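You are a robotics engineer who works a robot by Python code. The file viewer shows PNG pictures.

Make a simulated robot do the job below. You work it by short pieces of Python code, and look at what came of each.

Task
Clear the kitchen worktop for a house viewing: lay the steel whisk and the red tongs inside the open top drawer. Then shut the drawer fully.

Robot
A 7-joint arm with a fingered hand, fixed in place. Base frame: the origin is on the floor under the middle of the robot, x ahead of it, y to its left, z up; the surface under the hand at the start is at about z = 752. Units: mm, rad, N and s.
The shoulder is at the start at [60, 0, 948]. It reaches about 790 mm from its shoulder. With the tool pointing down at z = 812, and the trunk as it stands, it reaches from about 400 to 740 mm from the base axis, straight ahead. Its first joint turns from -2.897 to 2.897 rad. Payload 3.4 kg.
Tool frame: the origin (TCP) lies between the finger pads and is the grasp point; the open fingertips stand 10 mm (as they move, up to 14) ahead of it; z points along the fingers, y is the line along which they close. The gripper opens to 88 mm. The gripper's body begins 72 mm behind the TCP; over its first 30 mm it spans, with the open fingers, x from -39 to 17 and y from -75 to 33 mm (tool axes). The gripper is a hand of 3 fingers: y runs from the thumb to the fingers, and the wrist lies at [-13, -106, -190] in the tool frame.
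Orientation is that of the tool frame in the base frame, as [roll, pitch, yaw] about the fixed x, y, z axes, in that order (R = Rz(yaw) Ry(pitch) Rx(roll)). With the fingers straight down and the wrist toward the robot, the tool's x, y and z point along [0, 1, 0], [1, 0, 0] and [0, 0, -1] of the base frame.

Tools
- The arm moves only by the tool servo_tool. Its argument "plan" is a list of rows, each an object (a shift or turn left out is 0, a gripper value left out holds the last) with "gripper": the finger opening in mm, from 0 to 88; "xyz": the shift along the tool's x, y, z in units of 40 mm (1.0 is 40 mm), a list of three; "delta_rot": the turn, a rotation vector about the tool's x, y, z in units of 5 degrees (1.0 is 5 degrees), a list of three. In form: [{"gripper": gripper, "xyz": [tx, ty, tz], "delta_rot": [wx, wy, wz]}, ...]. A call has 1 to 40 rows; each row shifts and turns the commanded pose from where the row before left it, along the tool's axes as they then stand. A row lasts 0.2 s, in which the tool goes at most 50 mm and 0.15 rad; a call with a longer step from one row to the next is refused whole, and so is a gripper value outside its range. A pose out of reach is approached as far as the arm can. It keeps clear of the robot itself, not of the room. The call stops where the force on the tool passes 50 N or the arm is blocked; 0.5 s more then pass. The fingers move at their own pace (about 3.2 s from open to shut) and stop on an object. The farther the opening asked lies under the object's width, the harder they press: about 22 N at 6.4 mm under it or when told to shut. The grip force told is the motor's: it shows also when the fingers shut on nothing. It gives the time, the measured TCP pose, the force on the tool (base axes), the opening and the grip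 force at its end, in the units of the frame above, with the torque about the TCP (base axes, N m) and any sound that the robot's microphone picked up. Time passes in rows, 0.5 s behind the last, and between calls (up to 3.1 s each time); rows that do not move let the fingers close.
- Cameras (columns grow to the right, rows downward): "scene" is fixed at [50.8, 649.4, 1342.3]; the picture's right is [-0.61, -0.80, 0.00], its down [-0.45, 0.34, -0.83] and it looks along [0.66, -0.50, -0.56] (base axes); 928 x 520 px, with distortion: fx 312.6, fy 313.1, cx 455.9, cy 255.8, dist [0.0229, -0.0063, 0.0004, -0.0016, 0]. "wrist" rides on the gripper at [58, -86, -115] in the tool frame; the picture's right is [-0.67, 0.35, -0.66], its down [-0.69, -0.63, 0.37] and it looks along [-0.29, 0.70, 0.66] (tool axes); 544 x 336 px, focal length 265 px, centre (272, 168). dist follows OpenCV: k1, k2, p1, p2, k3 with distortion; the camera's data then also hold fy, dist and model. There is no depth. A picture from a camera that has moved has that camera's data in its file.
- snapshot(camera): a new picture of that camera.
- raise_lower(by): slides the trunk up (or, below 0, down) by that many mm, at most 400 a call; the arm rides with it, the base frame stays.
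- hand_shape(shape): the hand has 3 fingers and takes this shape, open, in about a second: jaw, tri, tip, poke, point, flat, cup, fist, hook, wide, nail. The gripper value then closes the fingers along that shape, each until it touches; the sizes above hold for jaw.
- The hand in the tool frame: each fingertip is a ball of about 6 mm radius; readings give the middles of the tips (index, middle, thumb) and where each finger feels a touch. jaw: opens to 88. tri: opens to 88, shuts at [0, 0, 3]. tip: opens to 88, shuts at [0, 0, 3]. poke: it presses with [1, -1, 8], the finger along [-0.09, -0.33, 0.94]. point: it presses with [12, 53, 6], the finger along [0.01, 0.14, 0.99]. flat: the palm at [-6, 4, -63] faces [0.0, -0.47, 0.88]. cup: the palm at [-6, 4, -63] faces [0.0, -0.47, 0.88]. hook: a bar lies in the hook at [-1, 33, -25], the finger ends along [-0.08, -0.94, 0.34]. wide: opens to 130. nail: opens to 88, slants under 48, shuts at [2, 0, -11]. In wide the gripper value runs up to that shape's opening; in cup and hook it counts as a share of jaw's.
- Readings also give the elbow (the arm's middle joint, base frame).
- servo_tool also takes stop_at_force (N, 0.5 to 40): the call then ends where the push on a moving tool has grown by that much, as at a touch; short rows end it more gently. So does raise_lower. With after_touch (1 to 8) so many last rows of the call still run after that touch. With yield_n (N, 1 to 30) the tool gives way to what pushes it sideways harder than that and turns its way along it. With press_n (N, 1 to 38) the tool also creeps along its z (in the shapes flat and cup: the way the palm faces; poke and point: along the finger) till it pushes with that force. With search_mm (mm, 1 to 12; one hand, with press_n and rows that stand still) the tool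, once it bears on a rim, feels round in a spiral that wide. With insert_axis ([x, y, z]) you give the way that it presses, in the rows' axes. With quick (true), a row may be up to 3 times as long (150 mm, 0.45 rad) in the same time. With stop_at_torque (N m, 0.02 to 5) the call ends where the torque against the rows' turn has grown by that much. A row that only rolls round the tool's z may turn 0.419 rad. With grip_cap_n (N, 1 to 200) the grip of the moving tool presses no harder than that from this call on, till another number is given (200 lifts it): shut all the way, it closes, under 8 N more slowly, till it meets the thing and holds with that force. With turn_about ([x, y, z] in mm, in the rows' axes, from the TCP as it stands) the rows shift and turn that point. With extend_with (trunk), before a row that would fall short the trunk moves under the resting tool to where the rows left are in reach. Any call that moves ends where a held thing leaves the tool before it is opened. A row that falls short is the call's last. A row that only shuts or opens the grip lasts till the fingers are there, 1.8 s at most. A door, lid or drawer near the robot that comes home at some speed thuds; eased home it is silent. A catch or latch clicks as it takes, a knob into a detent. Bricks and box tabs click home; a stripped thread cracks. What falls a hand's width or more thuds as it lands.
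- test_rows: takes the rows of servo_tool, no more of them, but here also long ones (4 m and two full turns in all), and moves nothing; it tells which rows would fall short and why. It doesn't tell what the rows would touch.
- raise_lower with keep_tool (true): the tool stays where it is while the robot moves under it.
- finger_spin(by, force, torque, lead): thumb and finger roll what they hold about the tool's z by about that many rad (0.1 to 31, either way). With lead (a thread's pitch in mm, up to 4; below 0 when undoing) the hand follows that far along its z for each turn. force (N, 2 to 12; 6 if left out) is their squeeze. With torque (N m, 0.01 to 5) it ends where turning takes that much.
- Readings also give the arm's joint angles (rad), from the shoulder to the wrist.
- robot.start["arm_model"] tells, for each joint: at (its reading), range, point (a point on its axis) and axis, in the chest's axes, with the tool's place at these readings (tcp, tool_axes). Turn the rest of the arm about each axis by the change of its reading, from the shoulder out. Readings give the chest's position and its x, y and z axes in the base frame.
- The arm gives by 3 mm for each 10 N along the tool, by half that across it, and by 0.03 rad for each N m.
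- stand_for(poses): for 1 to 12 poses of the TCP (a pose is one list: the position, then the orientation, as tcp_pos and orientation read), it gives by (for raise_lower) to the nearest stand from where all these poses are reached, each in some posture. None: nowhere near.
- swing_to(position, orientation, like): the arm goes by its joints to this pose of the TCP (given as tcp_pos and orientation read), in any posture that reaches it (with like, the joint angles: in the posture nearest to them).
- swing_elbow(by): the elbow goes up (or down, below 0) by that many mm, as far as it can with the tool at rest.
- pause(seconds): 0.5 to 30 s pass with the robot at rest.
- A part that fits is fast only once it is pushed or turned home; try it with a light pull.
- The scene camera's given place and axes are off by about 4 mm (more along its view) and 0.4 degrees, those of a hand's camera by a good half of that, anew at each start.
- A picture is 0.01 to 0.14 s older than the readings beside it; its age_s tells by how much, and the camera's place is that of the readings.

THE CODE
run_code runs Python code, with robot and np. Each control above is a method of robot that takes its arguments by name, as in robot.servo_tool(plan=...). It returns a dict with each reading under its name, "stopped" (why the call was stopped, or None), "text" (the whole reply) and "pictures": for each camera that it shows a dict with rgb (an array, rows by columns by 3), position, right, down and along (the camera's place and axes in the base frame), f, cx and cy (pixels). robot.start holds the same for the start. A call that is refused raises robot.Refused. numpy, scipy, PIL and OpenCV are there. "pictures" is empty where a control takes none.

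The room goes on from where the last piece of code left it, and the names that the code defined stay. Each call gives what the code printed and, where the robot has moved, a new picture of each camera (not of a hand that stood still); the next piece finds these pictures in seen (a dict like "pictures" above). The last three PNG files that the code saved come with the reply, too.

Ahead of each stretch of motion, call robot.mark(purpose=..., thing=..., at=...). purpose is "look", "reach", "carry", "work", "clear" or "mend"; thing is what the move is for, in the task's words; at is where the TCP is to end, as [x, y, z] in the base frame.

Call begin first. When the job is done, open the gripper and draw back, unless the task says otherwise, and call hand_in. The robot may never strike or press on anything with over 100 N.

Request:
begin()

```text
The code runs in /workdir/runs/start0.
time: 0.0
tcp_pos: [280.8, 195.7, 1220.8]
orientation: [3.14, 0.001, 1.571]
wrist_force: [-0.4, -0.7, 0.4]
ft_torque: [0.0, 0.0, 0.0]
width: 88.0
gripper_force: 0.0
shape: jaw
fingertips: [[5.2, 49.0, 1.8], [-8.8, 50.0, 3.6], [-0.3, -49.7, 0.6]]
joint angles: [-1.059, -0.223, -0.037, 1.206, -0.557, 1.752, 0.803]
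elbow: [49.3, -22.0, 1211.8]
trunk travel left (down, up): [-421.0, 169.0]
chest position: [0.7, -0.3, 947.6]
chest axes: [[1.0, 0.0004, 0.0008], [-0.0004, 1.0, -0.0007], [-0.0008, 0.0007, 1.0]]
at 0 s; pictures: scene, wrist
```

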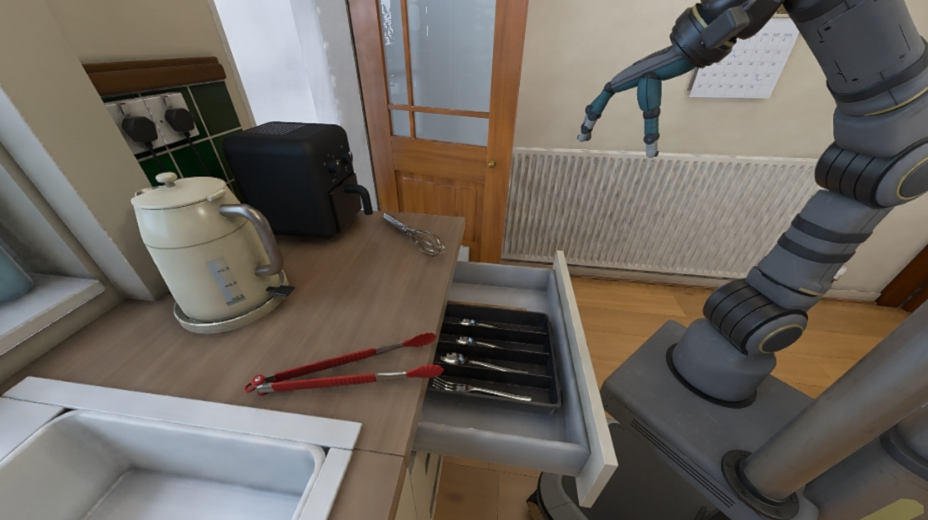

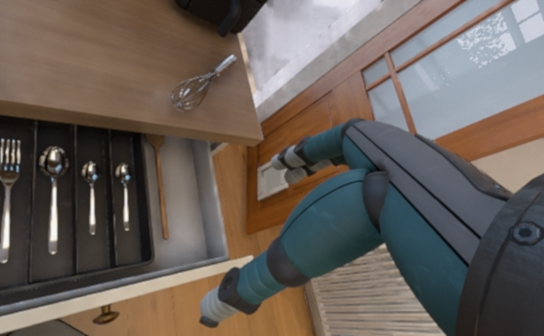

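```python
from PIL import Image
import cv2, os
S=robot.start
print(S.keys())
for k,p in S['pictures'].items():
    print(k,{a:(b if a!='rgb' else b.shape) for a,b in p.items()})
print(S['arm_model'])
sc=S['pictures']['scene']; wr=S['pictures']['wrist']
def save(p,name,box=None,s=3):
    im=Image.fromarray(np.asarray(p['rgb']).astype('uint8'))
    if box: im=im.crop(box)
    im=im.resize((im.width*s,im.height*s),Image.LANCZOS); im.save(name)
save(sc,'a.png',(220,190,660,520),3)
save(wr,'b.png',None,3)
print(os.getcwd())
```

```text
dict_keys(['stopped', 'text', 'time', 'tcp_pos', 'orientation', 'wrist_force', 'ft_torque', 'width', 'gripper_force', 'shape', 'fingertips', 'joint angles', 'elbow', 'trunk travel left (down, up)', 'chest position', 'chest axes', 'pictures', 'arm_model'])
scene {'position': array([  50.8,  649.4, 1342.3]), 'right': array([-0.6059, -0.7955,  0.    ]), 'down': array([-0.4471,  0.3405, -0.8272]), 'along': array([ 0.658 , -0.5012, -0.562 ]), 'f': 312.6, 'cx': 455.9, 'cy': 255.8, 'fy': 313.1, 'dist': array([ 0.0229, -0.0063,  0.0004, -0.0016,  0.    ]), 'model': 'radial', 'age_s': 0.031, 'rgb': (520, 928, 3)}
wrist {'position': array([ 194.7,  253. , 1335.8]), 'right': array([ 0.3488, -0.6693,  0.656 ]), 'down': array([-0.6282, -0.6864, -0.3663]), 'along': array([ 0.6954, -0.2843, -0.6599]), 'f': 264.9, 'cx': 272.0, 'cy': 168.0, 'age_s': 0.053, 'rgb': (336, 544, 3)}
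{'at': [-1.05924, -0.22393, -0.03613, 1.20585, -0.55763, 1.75266, 0.80338], 'range': [[-2.86234, 2.86234], [-1.46608, 2.05949], [-2.56563, 2.56563], [0.03491, 2.56563], [-2.86234, 2.86234], [-2.00713, 2.00713], [-3.00197, 3.00197]], 'point': [[60.6, -0.6, -153.2], [60.7, -0.7, 0.3], [52.3, -15.9, 76.5], [50.0, -22.8, 261.8], [83.7, 31.1, 345.5], [176.0, 180.6, 462.8], [218.0, 180.7, 406.9]], 'axis': [[-0.0008, 0.0007, -1.0], [-0.872, 0.4895, 0.001], [-0.108, -0.1944, 0.975], [-0.8542, 0.5199, 0.009], [0.4366, 0.7077, 0.5555], [-0.5754, 0.6943, -0.4322], [0.6012, 0.0008, -0.7991]], 'slides': [False, False, False, False, False, False, False], 'tcp': [281.7, 193.5, 272.9], 'tool_axes': [[-0.0005, 1.0, 0.0007], [1.0, 0.0005, -0.0007], [-0.0007, 0.0007, -1.0]]}
/workdir/runs/start0
at 0 s; pictures: a.png, b.png
```

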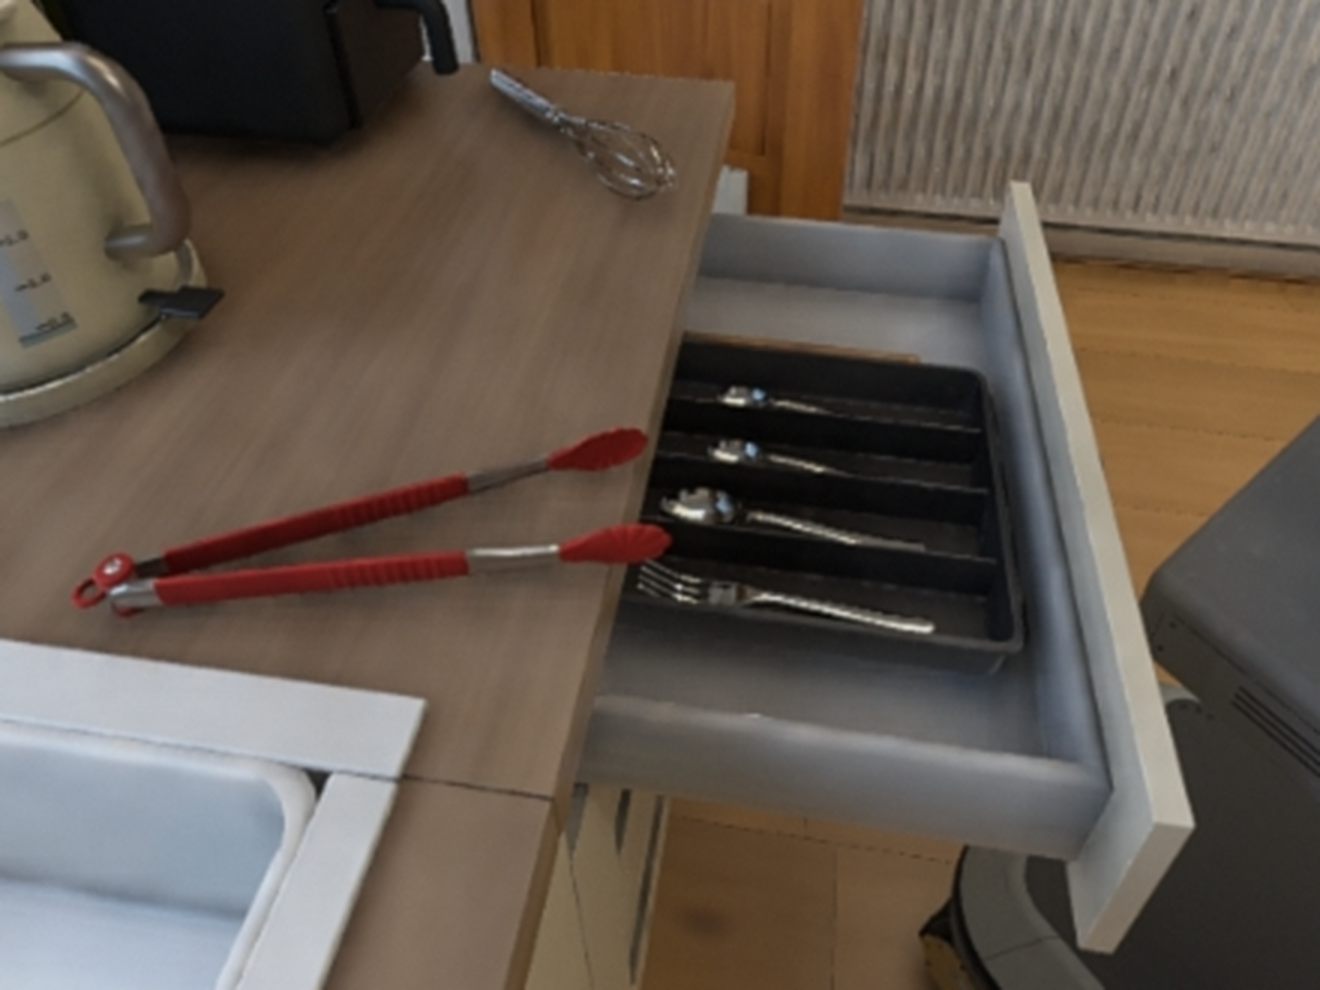

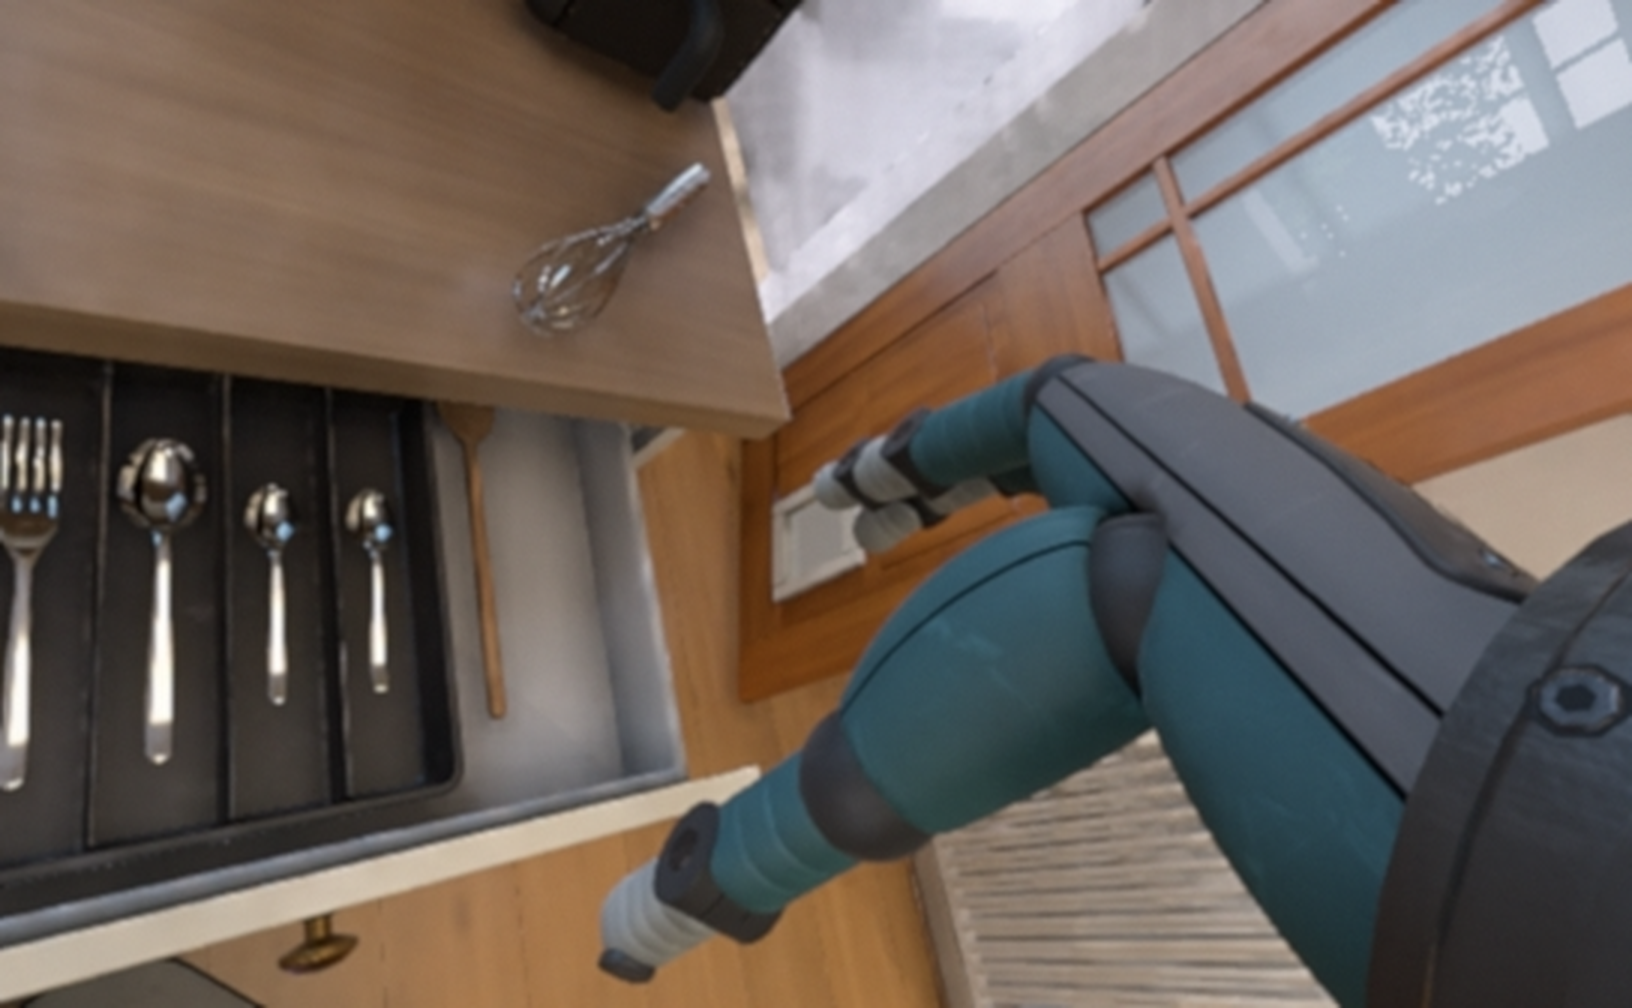

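```python
from scipy.spatial.transform import Rotation as Rot
def ray(p,u,v):
    if 'dist' in p:
        K=np.array([[p['f'],0,p['cx']],[0,p['fy'],p['cy']],[0,0,1]])
        x,y=cv2.undistortPoints(np.array([[[u,v]]],float),K,np.array(p['dist'],float))[0,0]
    else: x,y=(u-p['cx'])/p['f'],(v-p['cy'])/p['f']
    d=p['along']+x*p['right']+y*p['down']; return np.array(p['position'],float),d/np.linalg.norm(d)
def onz(p,u,v,z):
    o,d=ray(p,u,v); return o+d*(z-o[2])/d[2]
def tri(*obs):
    A=np.zeros((3,3));b=np.zeros(3);R=[]
    for p,u,v in obs:
        o,d=ray(p,u,v);M=np.eye(3)-np.outer(d,d);A+=M;b+=M@o;R.append((o,M))
    X=np.linalg.solve(A,b); return X.round(1),[round(float(np.linalg.norm(M@(X-o))),1) for o,M in R]
def proj(p,X):
    X=np.atleast_2d(np.array(X,float))-p['position']
    c=np.stack([X@p['right'],X@p['down'],X@p['along']],1)
    if 'dist' in p:
        K=np.array([[p['f'],0,p['cx']],[0,p['fy'],p['cy']],[0,0,1]])
        return cv2.projectPoints(c,np.zeros(3),np.zeros(3),K,np.array(p['dist'],float))[0][:,0]
    return np.stack([p['cx']+p['f']*c[:,0]/c[:,2],p['cy']+p['f']*c[:,1]/c[:,2]],1)
A=lambda x,y:(sc,220+(x+.5)/3-.5,190+(y+.5)/3-.5)
B=lambda x,y:(wr,(x+.5)/3-.5,(y+.5)/3-.5)
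for n,a,b in [('corner',(733,83),(790,418)),('whisk end',(495,76),(703,172)),('whisk neck',(560,118),(648,218)),('front far top outer',(1029,183),(760,782)),('front far top inner',(1011,182),(757,766)),('fork end',(933,627),(10,788)),('spoon bowl',(700,505),(162,485)),('tsp1',(736,452),(271,515)),('tsp2',(745,398),(370,517)),('wood end',(919,359),(498,715)),('fryer handle',(446,70),(665,105)),('side top front',(1000,238),(686,772)),('tray corner',(985,372),(458,785))]:
    print(n,tri(A(*a),B(*b)))
s2=robot.snapshot(camera='scene'); print(s2.keys())
save(sc,'a.png',(370,195,480,275),10)
save(wr,'b.png',(155,40,275,150),9)
save(sc,'c.png',(235,320,455,410),6)
```

```text
corner (array([688.3, 131.8, 918.1]), [2.8, 2.8])
whisk end (array([814.6, 321.4, 931.1]), [4.3, 4.3])
whisk neck (array([702.3, 316.5, 937.5]), [0.7, 0.7])
front far top outer (array([439.5,  -7. , 879.9]), [1.7, 1.7])
front far top inner (array([452. ,  -1.9, 875.1]), [0.3, 0.3])
fork end (array([243.2, 313.7, 756.4]), [1.8, 1.8])
spoon bowl (array([397.8, 388.3, 777.4]), [4.5, 4.5])
tsp1 (array([421.9, 337.7, 777.3]), [2.8, 2.8])
tsp2 (array([460.8, 297.8, 778.4]), [2.2, 2.2])
wood end (array([411.8, 144.2, 770.6]), [1.3, 1.3])
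fryer handle (array([796.5, 374. , 959.2]), [5.4, 5.4])
side top front (array([434.5,  25.6, 834.9]), [0.1, 0.1])
tray corner (array([349.6, 143.5, 804.8]), [0.0, 0.0])
dict_keys(['stopped', 'text', 'taken', 'pictures'])
at 0 s; pictures: a.png, b.png, c.png
```

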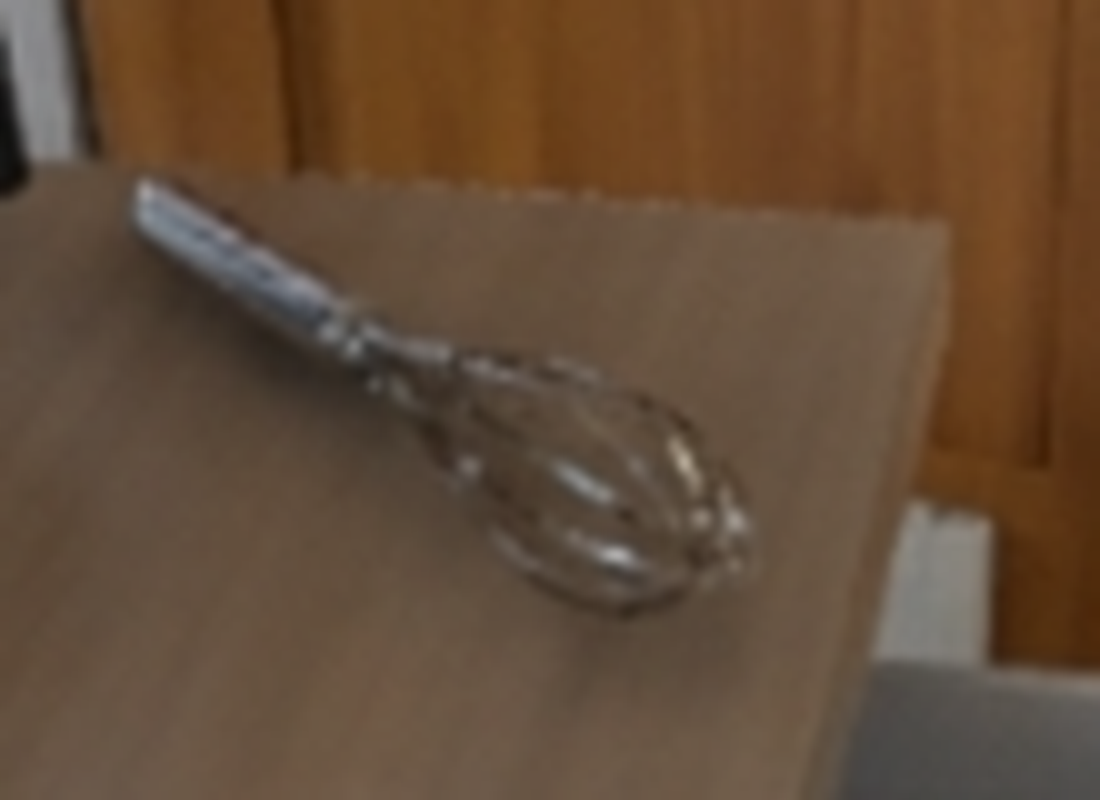

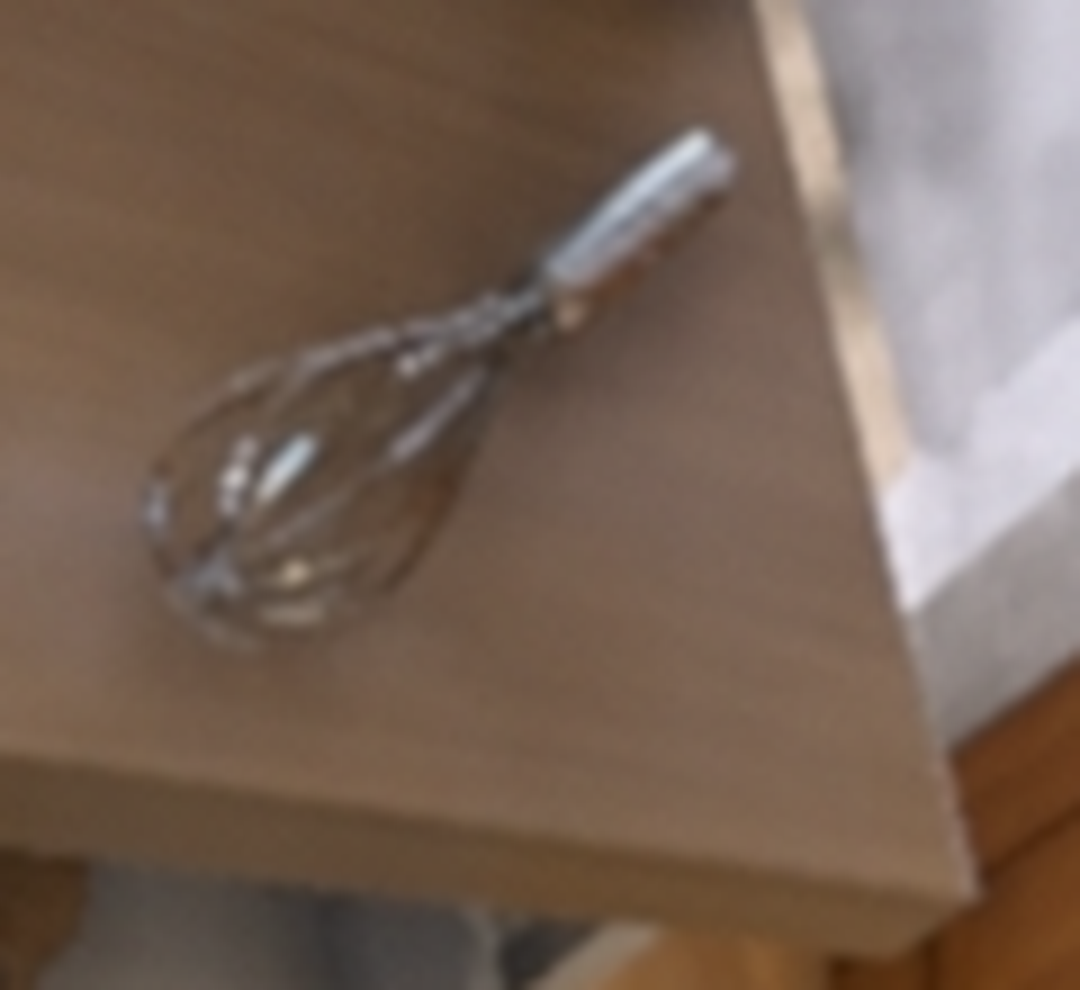

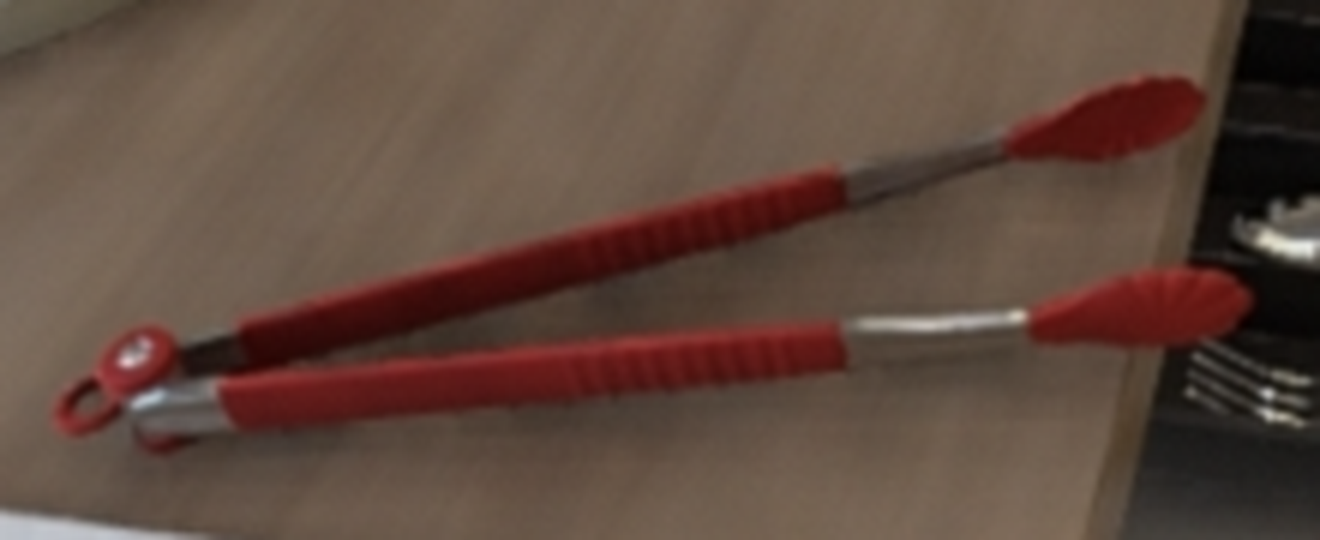

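```python
def ortho(p,z,name=None,c=(480,400),ang=0,W=900,H=1000,s=1.0,grid=50,ret=False):
    # image up = local u (ang), image left = local v
    ca,sa=np.cos(ang),np.sin(ang)
    jj,ii=np.meshgrid(np.arange(int(H*s)),np.arange(int(W*s)))
    u=c[0]+W/2-ii/s; v=c[1]+H/2-jj/s
    X=np.stack([u*ca-v*sa,u*sa+v*ca,np.full(u.shape,z,float)],-1).reshape(-1,3)
    Xc=X-p['position']; zc=Xc@p['along']; x=(Xc@p['right'])/zc; y=(Xc@p['down'])/zc
    bad=(zc<=0)|(np.abs(x)>1.8)|(np.abs(y)>1.2)
    if 'dist' in p:
        k1,k2,p1,p2,k3=p['dist']; r2=x*x+y*y; rad=1+k1*r2+k2*r2*r2
        x,y=x*rad+2*p1*x*y+p2*(r2+2*x*x),y*rad+p1*(r2+2*y*y)+2*p2*x*y
    mx=p['cx']+p['f']*x; my=p['cy']+p.get('fy',p['f'])*y; mx[bad]=-10
    im=cv2.remap(np.asarray(p['rgb']).astype('uint8'),mx.reshape(u.shape).astype('f4'),my.reshape(u.shape).astype('f4'),cv2.INTER_CUBIC)
    im=np.ascontiguousarray(im); ov=im.copy()
    for g in range(-1500,1500,grid):
        i=int((c[0]+W/2-g)*s); j=int((c[1]+H/2-g)*s)
        if 0<=i<im.shape[0]: cv2.line(ov,(0,i),(im.shape[1],i),(0,255,255),1); cv2.putText(im,str(g),(2,i-2),0,.45,(255,255,0),1); cv2.putText(ov,str(g),(2,i-2),0,.45,(255,255,0),1)
        if 0<=j<im.shape[1]: cv2.line(ov,(j,0),(j,im.shape[0]),(0,255,255),1); cv2.putText(im,str(g),(j+2,12),0,.45,(255,255,0),1); cv2.putText(ov,str(g),(j+2,12),0,.45,(255,255,0),1)
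    im=cv2.addWeighted(im,.75,ov,.25,0)
    if name: Image.fromarray(im).save(name)
    return im
for z in (905,912,918):
    e=[onz(*A(733,83),z),onz(*A(556,800),z),onz(*B(790,418),z),onz(*B(0,301),z)]
    print(z,np.round(e),np.degrees(np.arctan2(*(e[1]-e[0])[1::-1])),np.degrees(np.arctan2(*(e[3]-e[2])[1::-1])))
for z in (870,877):
    e=[onz(*A(1029,183),z),onz(*A(1193,826),z),onz(*A(1011,182),z),onz(*A(1155,822),z),onz(*B(757,766),z),onz(*B(0,950),z)]
    print(z,np.round(e),[np.degrees(np.arctan2(*(e[i+1]-e[i])[1::-1])) for i in (0,2,4)])
ortho(sc,912,'a.png');ortho(wr,912,'b.png');
```

```text
905 [[713. 114. 905.]
 [241. 586. 905.]
 [699. 128. 905.]
 [368. 454. 905.]] 135.0234564595553 135.45561665263546
912 [[702. 123. 912.]
 [238. 587. 912.]
 [691. 130. 912.]
 [365. 451. 912.]] 135.0234564595553 135.45561665263543
918 [[693. 130. 918.]
 [235. 588. 918.]
 [684. 132. 918.]
 [362. 448. 918.]] 135.02345645955532 135.45561665263546
870 [[446. -21. 870.]
 [ 73. 358. 870.]
 [457.  -9. 870.]
 [ 85. 370. 870.]
 [454.  -5. 870.]
 [190. 259. 870.]] [np.float64(134.49873278024197), np.float64(134.4589998792474), np.float64(135.06943290486308)]
877 [[440. -11. 877.]
 [ 73. 362. 877.]
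 [451.   1. 877.]
 [ 84. 374. 877.]
 [451.  -1. 877.]
 [190. 259. 877.]] [np.float64(134.49873278024197), np.float64(134.4589998792474), np.float64(135.06943290486305)]
at 0 s; pictures: a.png, b.png
```

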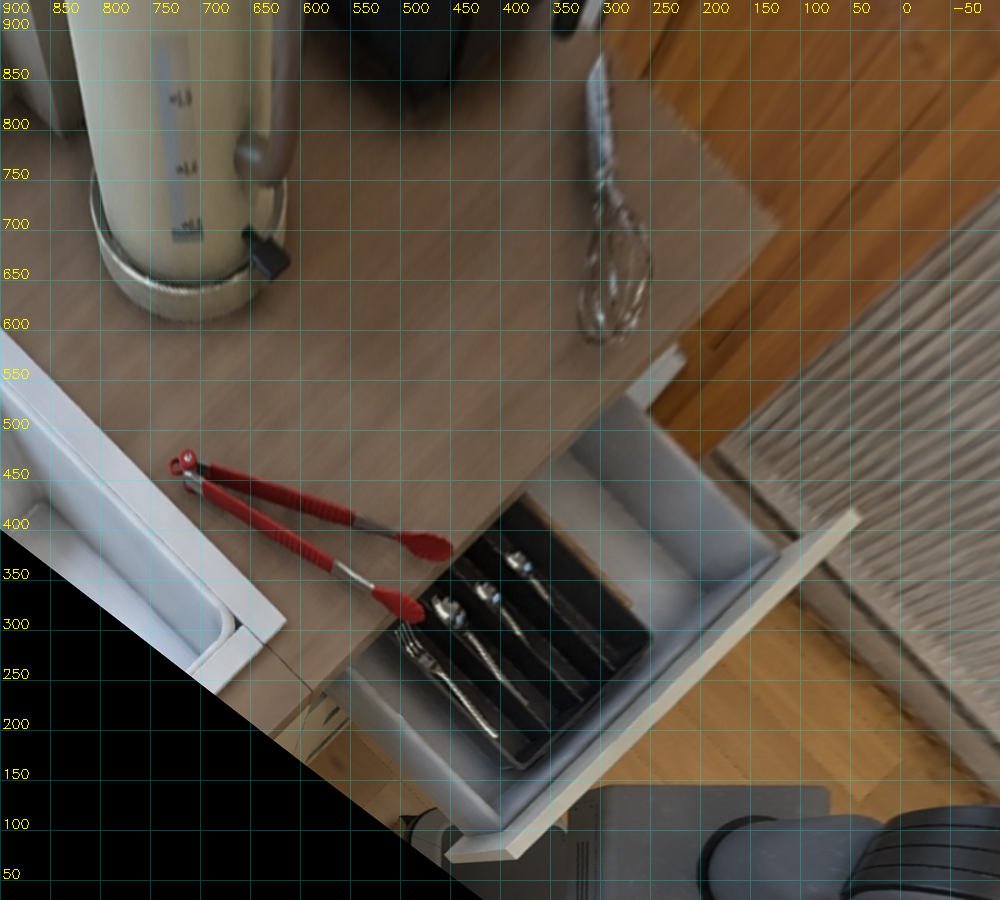

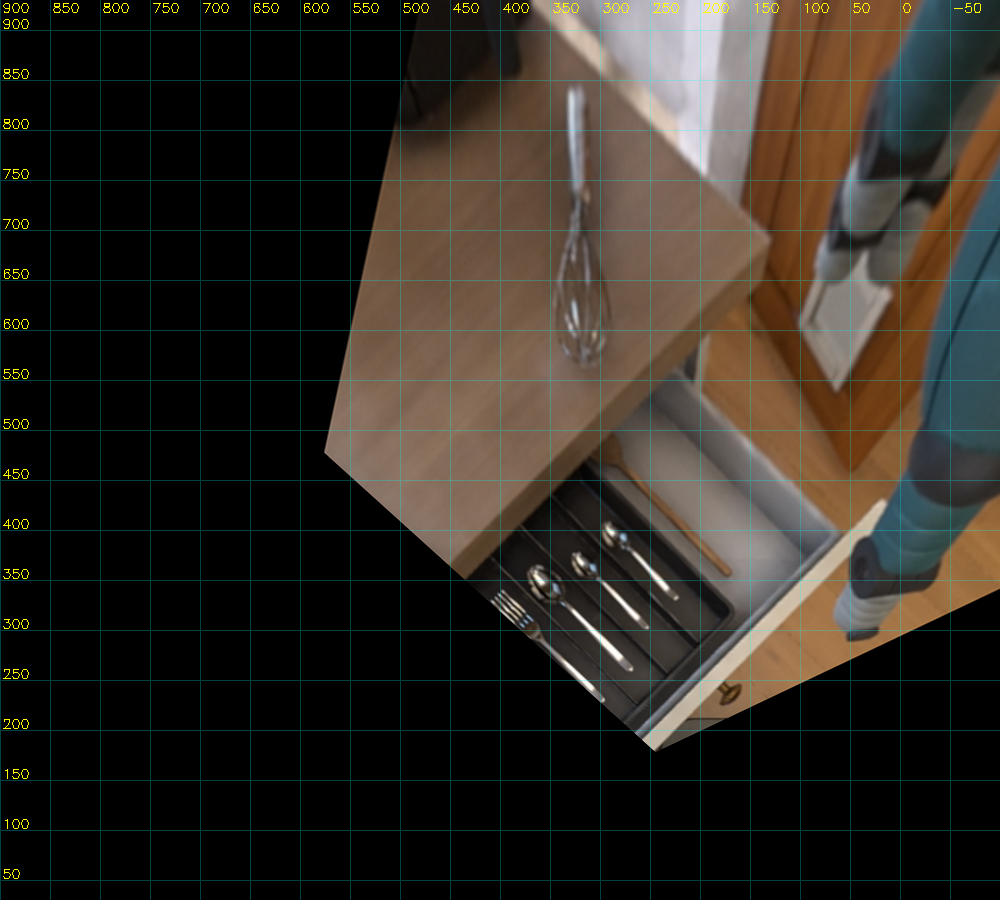

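```python
a45=np.radians(45)
U=np.array([1,1,0])/2**.5; V=np.array([-1,1,0])/2**.5; Z=np.array([0,0,1.])
def K(X): X=np.array(X,float); return np.round([X@U,X@V,X[2]],1)
def Bs(u,v,z): return u*U+v*V+z*Z
# average several scene snapshots
ims=[np.asarray(robot.snapshot(camera='scene')['pictures']['scene']['rgb']).astype(float) for i in range(6)]
sca=dict(sc); sca['rgb']=np.clip(255*(np.mean(ims,0)/255)**.7,0,255)
ims=[np.asarray(robot.snapshot(camera='wrist')['pictures']['wrist']['rgb']).astype(float) for i in range(6)]
wra=dict(wr); wra['rgb']=np.clip(255*(np.mean(ims,0)/255)**.7,0,255)
for z,n in((757,'a.png'),(835,'b.png')):
    Image.fromarray(np.hstack([ortho(p,z,None,(500,-50),a45,500,650,1.2) for p in (sca,wra)])).save(n)
save(sca,'c.png',(390,235,630,520),4)
```

```text
at 0 s; pictures: a.png, b.png, c.png
```

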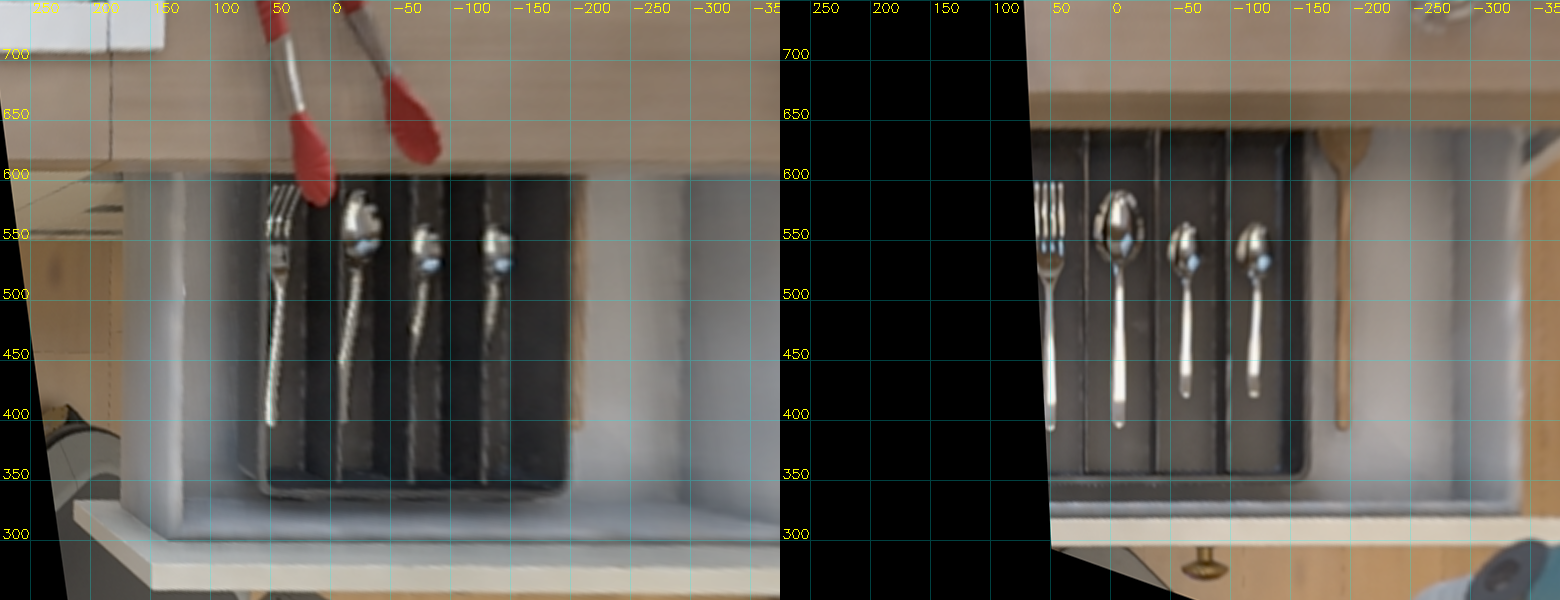

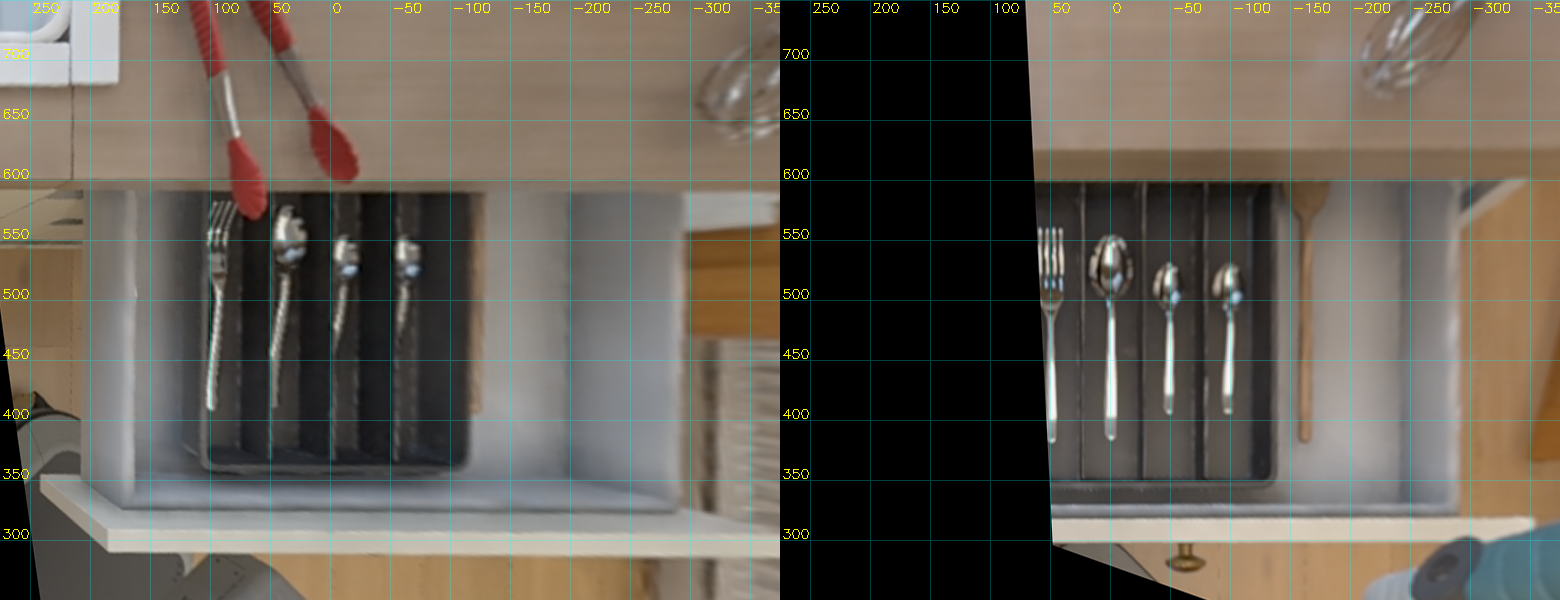

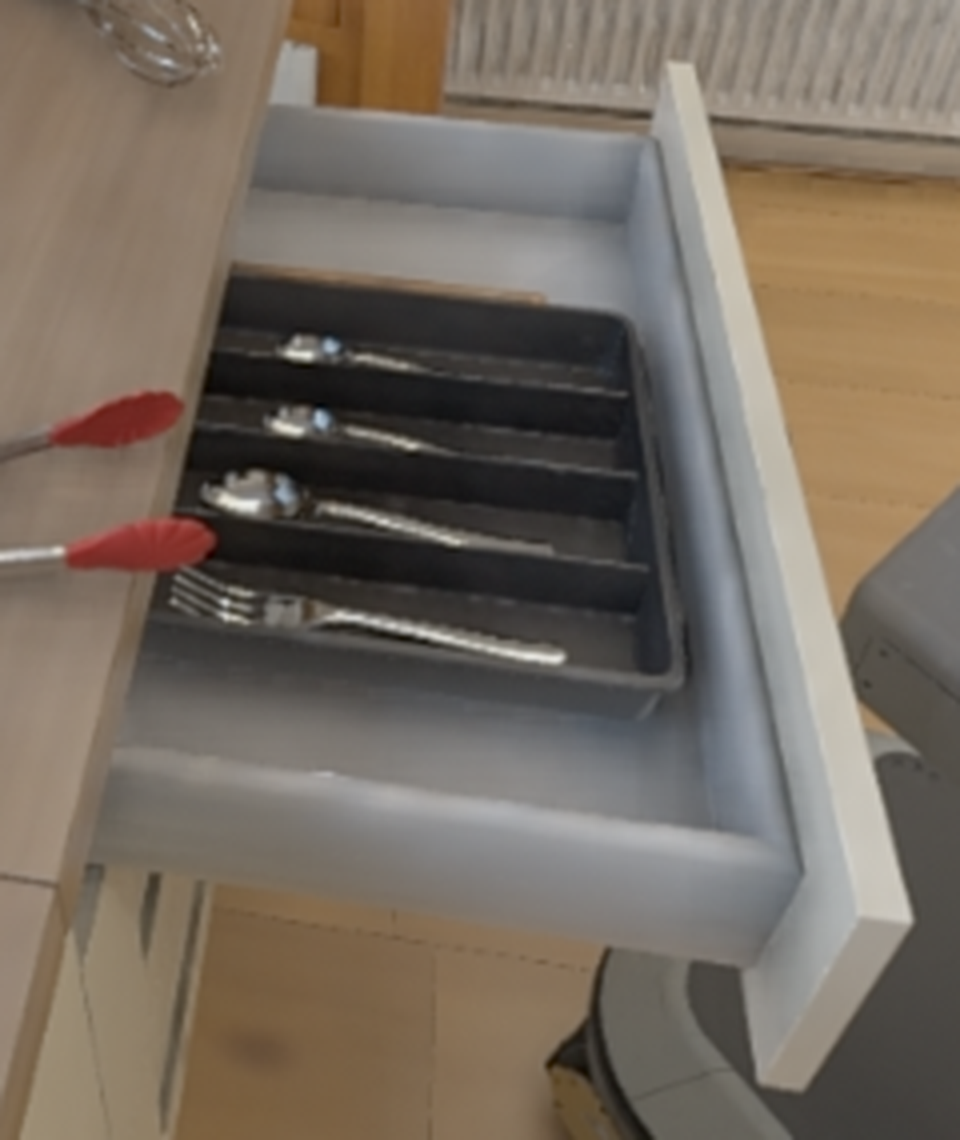

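```python
C=lambda x,y:(sc,235+(x+.5)/6-.5,320+(y+.5)/6-.5)
for n,p,z in [('ring end',(55,425),928),('hinge top',(137,352),942),('hinge bot',(160,440),913),('far tip',(1205,98),929),('near tip',(1253,298),929),('far neck',(1005,145),929),('near neck',(1030,328),929),('far grip end',(843,187),929),('near grip end',(843,346),929),('far grip st',(242,345),929),('near grip st',(226,404),929),('far head top',(1130,78),946),('far head bot',(1110,160),912),('near head top',(1170,268),946),('near head bot',(1160,346),912)]:
    X=onz(*C(*p),z); print(n,X.round(),K(X))
A2=lambda x,y:(sc,370+(x+.5)/10-.5,195+(y+.5)/10-.5)
B2=lambda x,y:(wr,155+(x+.5)/9-.5,40+(y+.5)/9-.5)
for n,a,b in [('end',(148,200),(722,155)),('neck',(345,335),(550,300)),('tip',(738,535),(212,580)),('corner',(948,222),(978,895))]:
    print(n,tri(A2(*a),B2(*b)))
print('underside', [ (z,K(onz(*B2(895,958),z))) for z in (875,882,890)], K(onz(*B2(978,895),912)))
def T(r): return np.array(r['tcp_pos'],float),Rot.from_euler('xyz',r['orientation']).as_matrix()
p0,R0=T(S)
im=Image.fromarray(sca['rgb'].astype('uint8')).crop((560,0,820,170)).resize((1560,1020),Image.LANCZOS); im=np.array(im)
for q in [(0,0,0),(5,49,2),(-9,50,3),(0,-50,1),(58,-86,-115),(-13,-106,-190),(0,0,-72),(0,-75,-72),(0,33,-72),(0,-50,-109)]:
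    uv=(proj(sc,p0+R0@q)[0]-(560,0)+.5)*6; cv2.circle(im,tuple(int(t) for t in uv),5,(255,0,0),-1); cv2.putText(im,str(q),tuple(int(t) for t in uv),0,.6,(255,255,0),2)
Image.fromarray(im).save('a.png')
save(sca,'b.png',(200,100,480,280),5)
```

```text
ring end [447. 729. 928.] [831.6 198.9 928. ]
hinge top [444. 708. 942.] [814.1 186.7 942. ]
hinge bot [441. 712. 913.] [815.6 191.3 913. ]
far tip [363. 456. 929.] [578.7  65.8 929. ]
near tip [301. 483. 929.] [554.1 128.8 929. ]
far neck [382. 509. 929.] [630.3  89.6 929. ]
near neck [328. 532. 929.] [608.2 144.7 929. ]
far grip end [396. 551. 929.] [669.7 109.  929. ]
near grip end [352. 572. 929.] [652.8 155.6 929. ]
far grip st [443. 689. 929.] [800.1 174.  929. ]
near grip st [428. 695. 929.] [794.1 189.4 929. ]
far head top [368. 476. 946.] [597.1  76.3 946. ]
far head bot [373. 482. 912.] [604.7  77.1 912. ]
near head top [310. 501. 946.] [573.6 135.1 946. ]
near head bot [314. 503. 912.] [578. 134. 912.]
end (array([818.1, 320.7, 931. ]), [4.2, 4.2])
neck (array([710.2, 317.2, 934. ]), [3.9, 3.9])
tip (array([540. , 310.1, 956.5]), [3.0, 3.0])
corner (array([686.1, 132.2, 920.8]), [3.0, 3.0])
underside [(875, array([ 578.6, -396.6,  875. ])), (882, array([ 574.6, -389.9,  882. ])), (890, array([ 570.1, -382.3,  890. ]))] [ 580.8 -397.7  912. ]
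at 0 s; pictures: a.png, b.png
```

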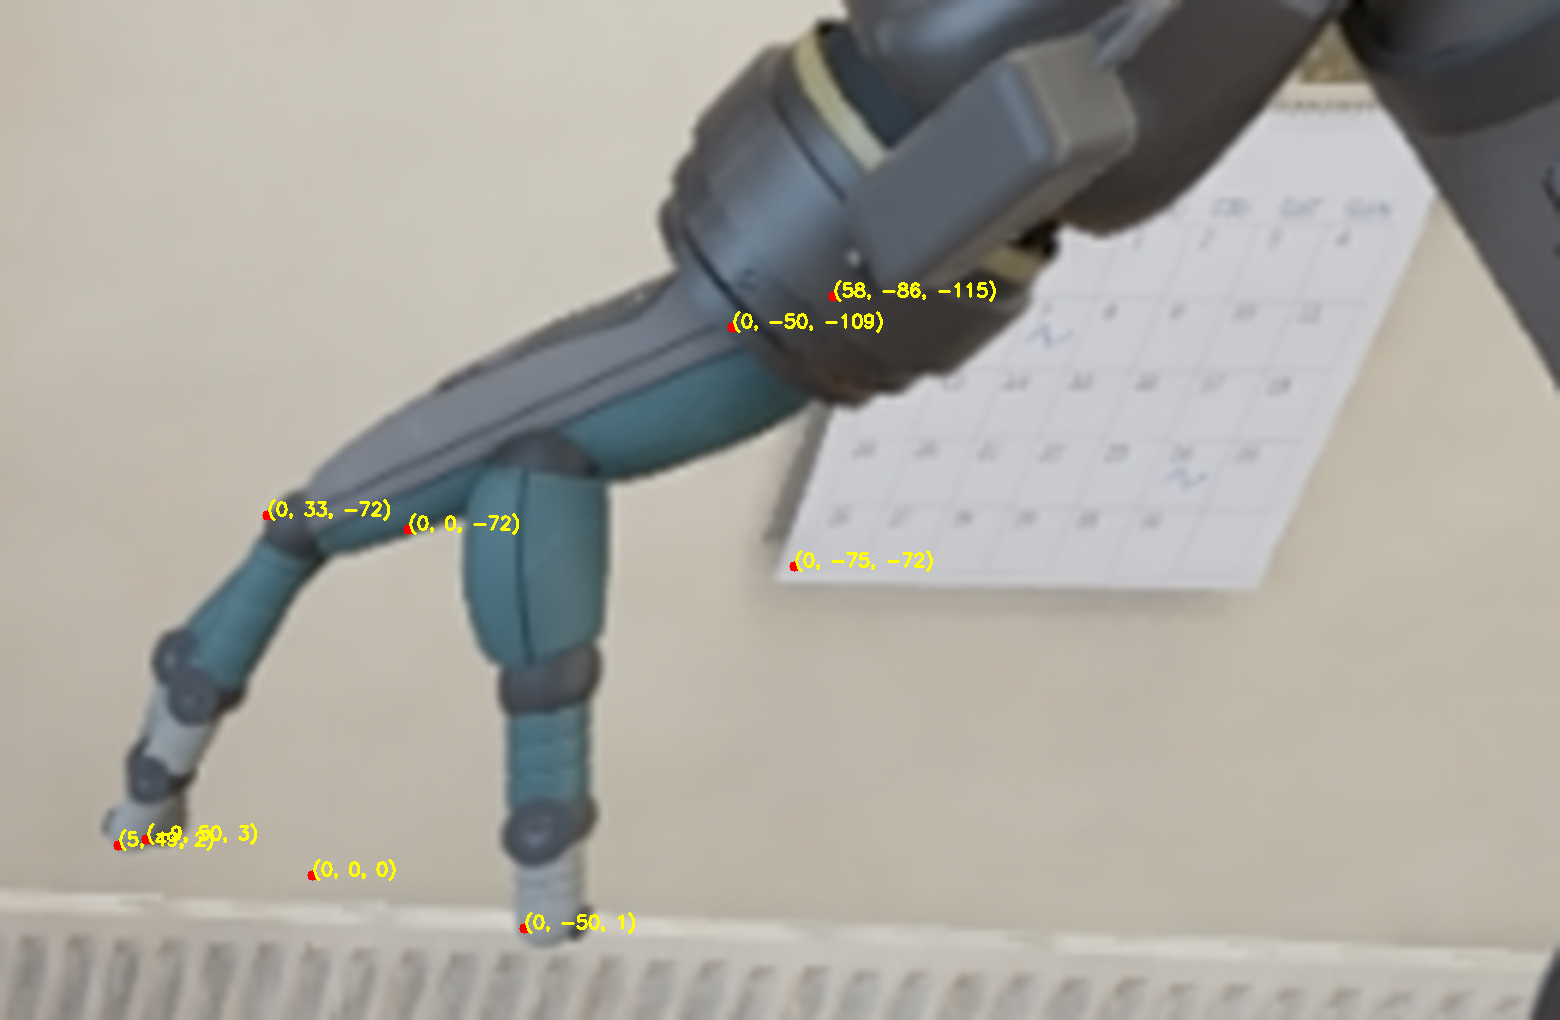

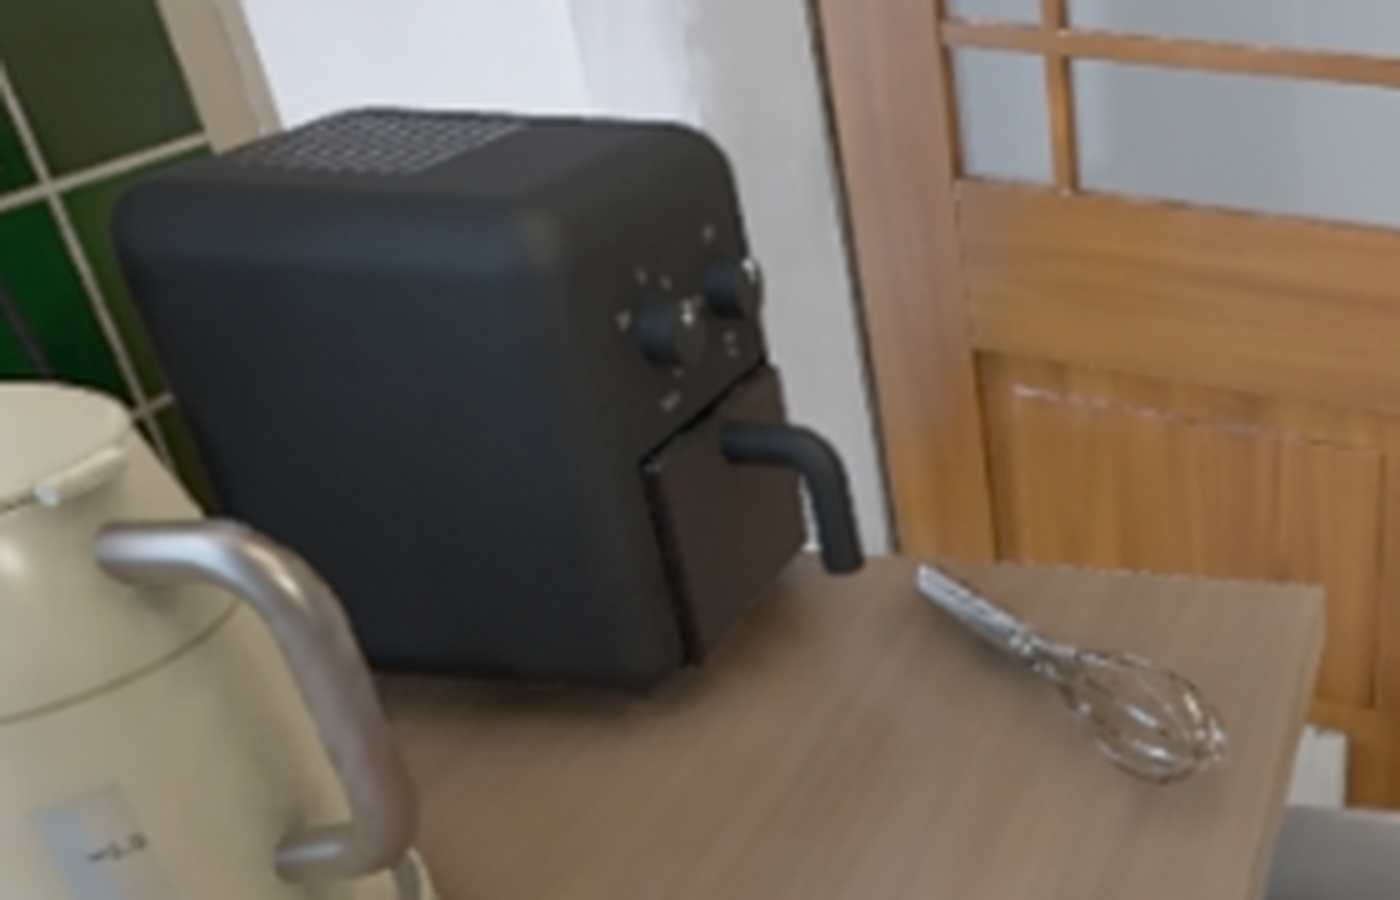

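```python
from scipy.optimize import least_squares
AM=S['arm_model']; q0=np.array(AM['at']); PT=np.array(AM['point']); AX=np.array(AM['axis']); AX/=np.linalg.norm(AX,axis=1)[:,None]; RG=np.array(AM['range'])
def fk(q,cz=947.6):
    R=np.eye(3);t=np.array([0.7,-.3,cz]);pts=[]
    for i in range(7):
        pts.append(R@PT[i]+t)
        Ri=Rot.from_rotvec(AX[i]*(q[i]-q0[i])).as_matrix()
        t=t+R@(PT[i]-Ri@PT[i]); R=R@Ri
    return R@np.array(AM['tcp'])+t,R@np.array(AM['tool_axes']).T,np.array(pts)
def ik(p,R,qi,cz=947.6,w=.5):
    def f(q):
        a,b,_=fk(q,cz); return np.r_[a-p,200*Rot.from_matrix(b@R.T).as_rotvec(),w*(q-qi)]
    r=least_squares(f,np.clip(qi,RG[:,0]+1e-3,RG[:,1]-1e-3),bounds=(RG[:,0],RG[:,1])); return r.x,np.linalg.norm(r.fun[:6])
for q4 in (0.035,.15,.25,.35,.5,.8):
    q=q0.copy();q[3]=q4;pts=fk(q)[2];print(q4,np.linalg.norm(pts[5]-pts[1]))
def rv(ax,deg): return Rot.from_rotvec(np.array(ax,float)*np.radians(deg)).as_matrix()
Rg0=np.array([[-1,0,0],[0,1,0],[0,0,-1.]])
def Rw(th,roll=0,yaw=0): # tilt fingers toward +x by th; roll>0 puts wrist toward -y
    return rv([1,0,0],roll)@rv([0,0,1],yaw)@rv([0,1,0],-th)@Rg0
def pose(p,R): return list(map(float,p))+list(map(float,Rot.from_matrix(R).as_euler('xyz')))
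print(Rw(30,10)@np.array([-13,-106,-190]))
for x in (660,680,700,715,730):
  for roll,yaw in ((0,0),(10,0),(0,-15),(10,-15),(0,-30)):
    for th in range(0,70,3):
        r=robot.stand_for(poses=[pose((x,317,934),Rw(th,roll,yaw))])
        if r.get('by') is not None: print(x,roll,yaw,th,r['by']);break
print(r)
```

```text
0.035 572.1244171177916
0.15 574.5523199813589
0.25 575.1316326065189
0.35 574.2842169166912
0.5 570.3437123588515
0.8 552.9584750417135
[ -83.74166975 -134.09124428  150.03956463]
660 0 0 36 100.0
660 10 0 33 100.0
660 0 -15 33 100.0
660 10 -15 27 100.0
660 0 -30 33 100.0
680 0 0 42 100.0
680 10 0 39 100.0
680 0 -15 39 100.0
680 10 -15 36 100.0
680 0 -30 42 100.0
700 0 0 51 100.0
700 10 0 48 100.0
700 0 -15 48 100.0
700 10 -15 42 100.0
700 0 -30 57 100.0
715 0 0 57 100.0
715 10 0 54 100.0
715 0 -15 57 100.0
715 10 -15 51 100.0
730 0 0 66 100.0
730 10 0 63 100.0
730 0 -15 66 100.0
730 10 -15 60 100.0
{'stopped': None, 'text': 'by: None', 'by': None, 'pictures': {}}
at 0 s; pictures: scene, wrist
```

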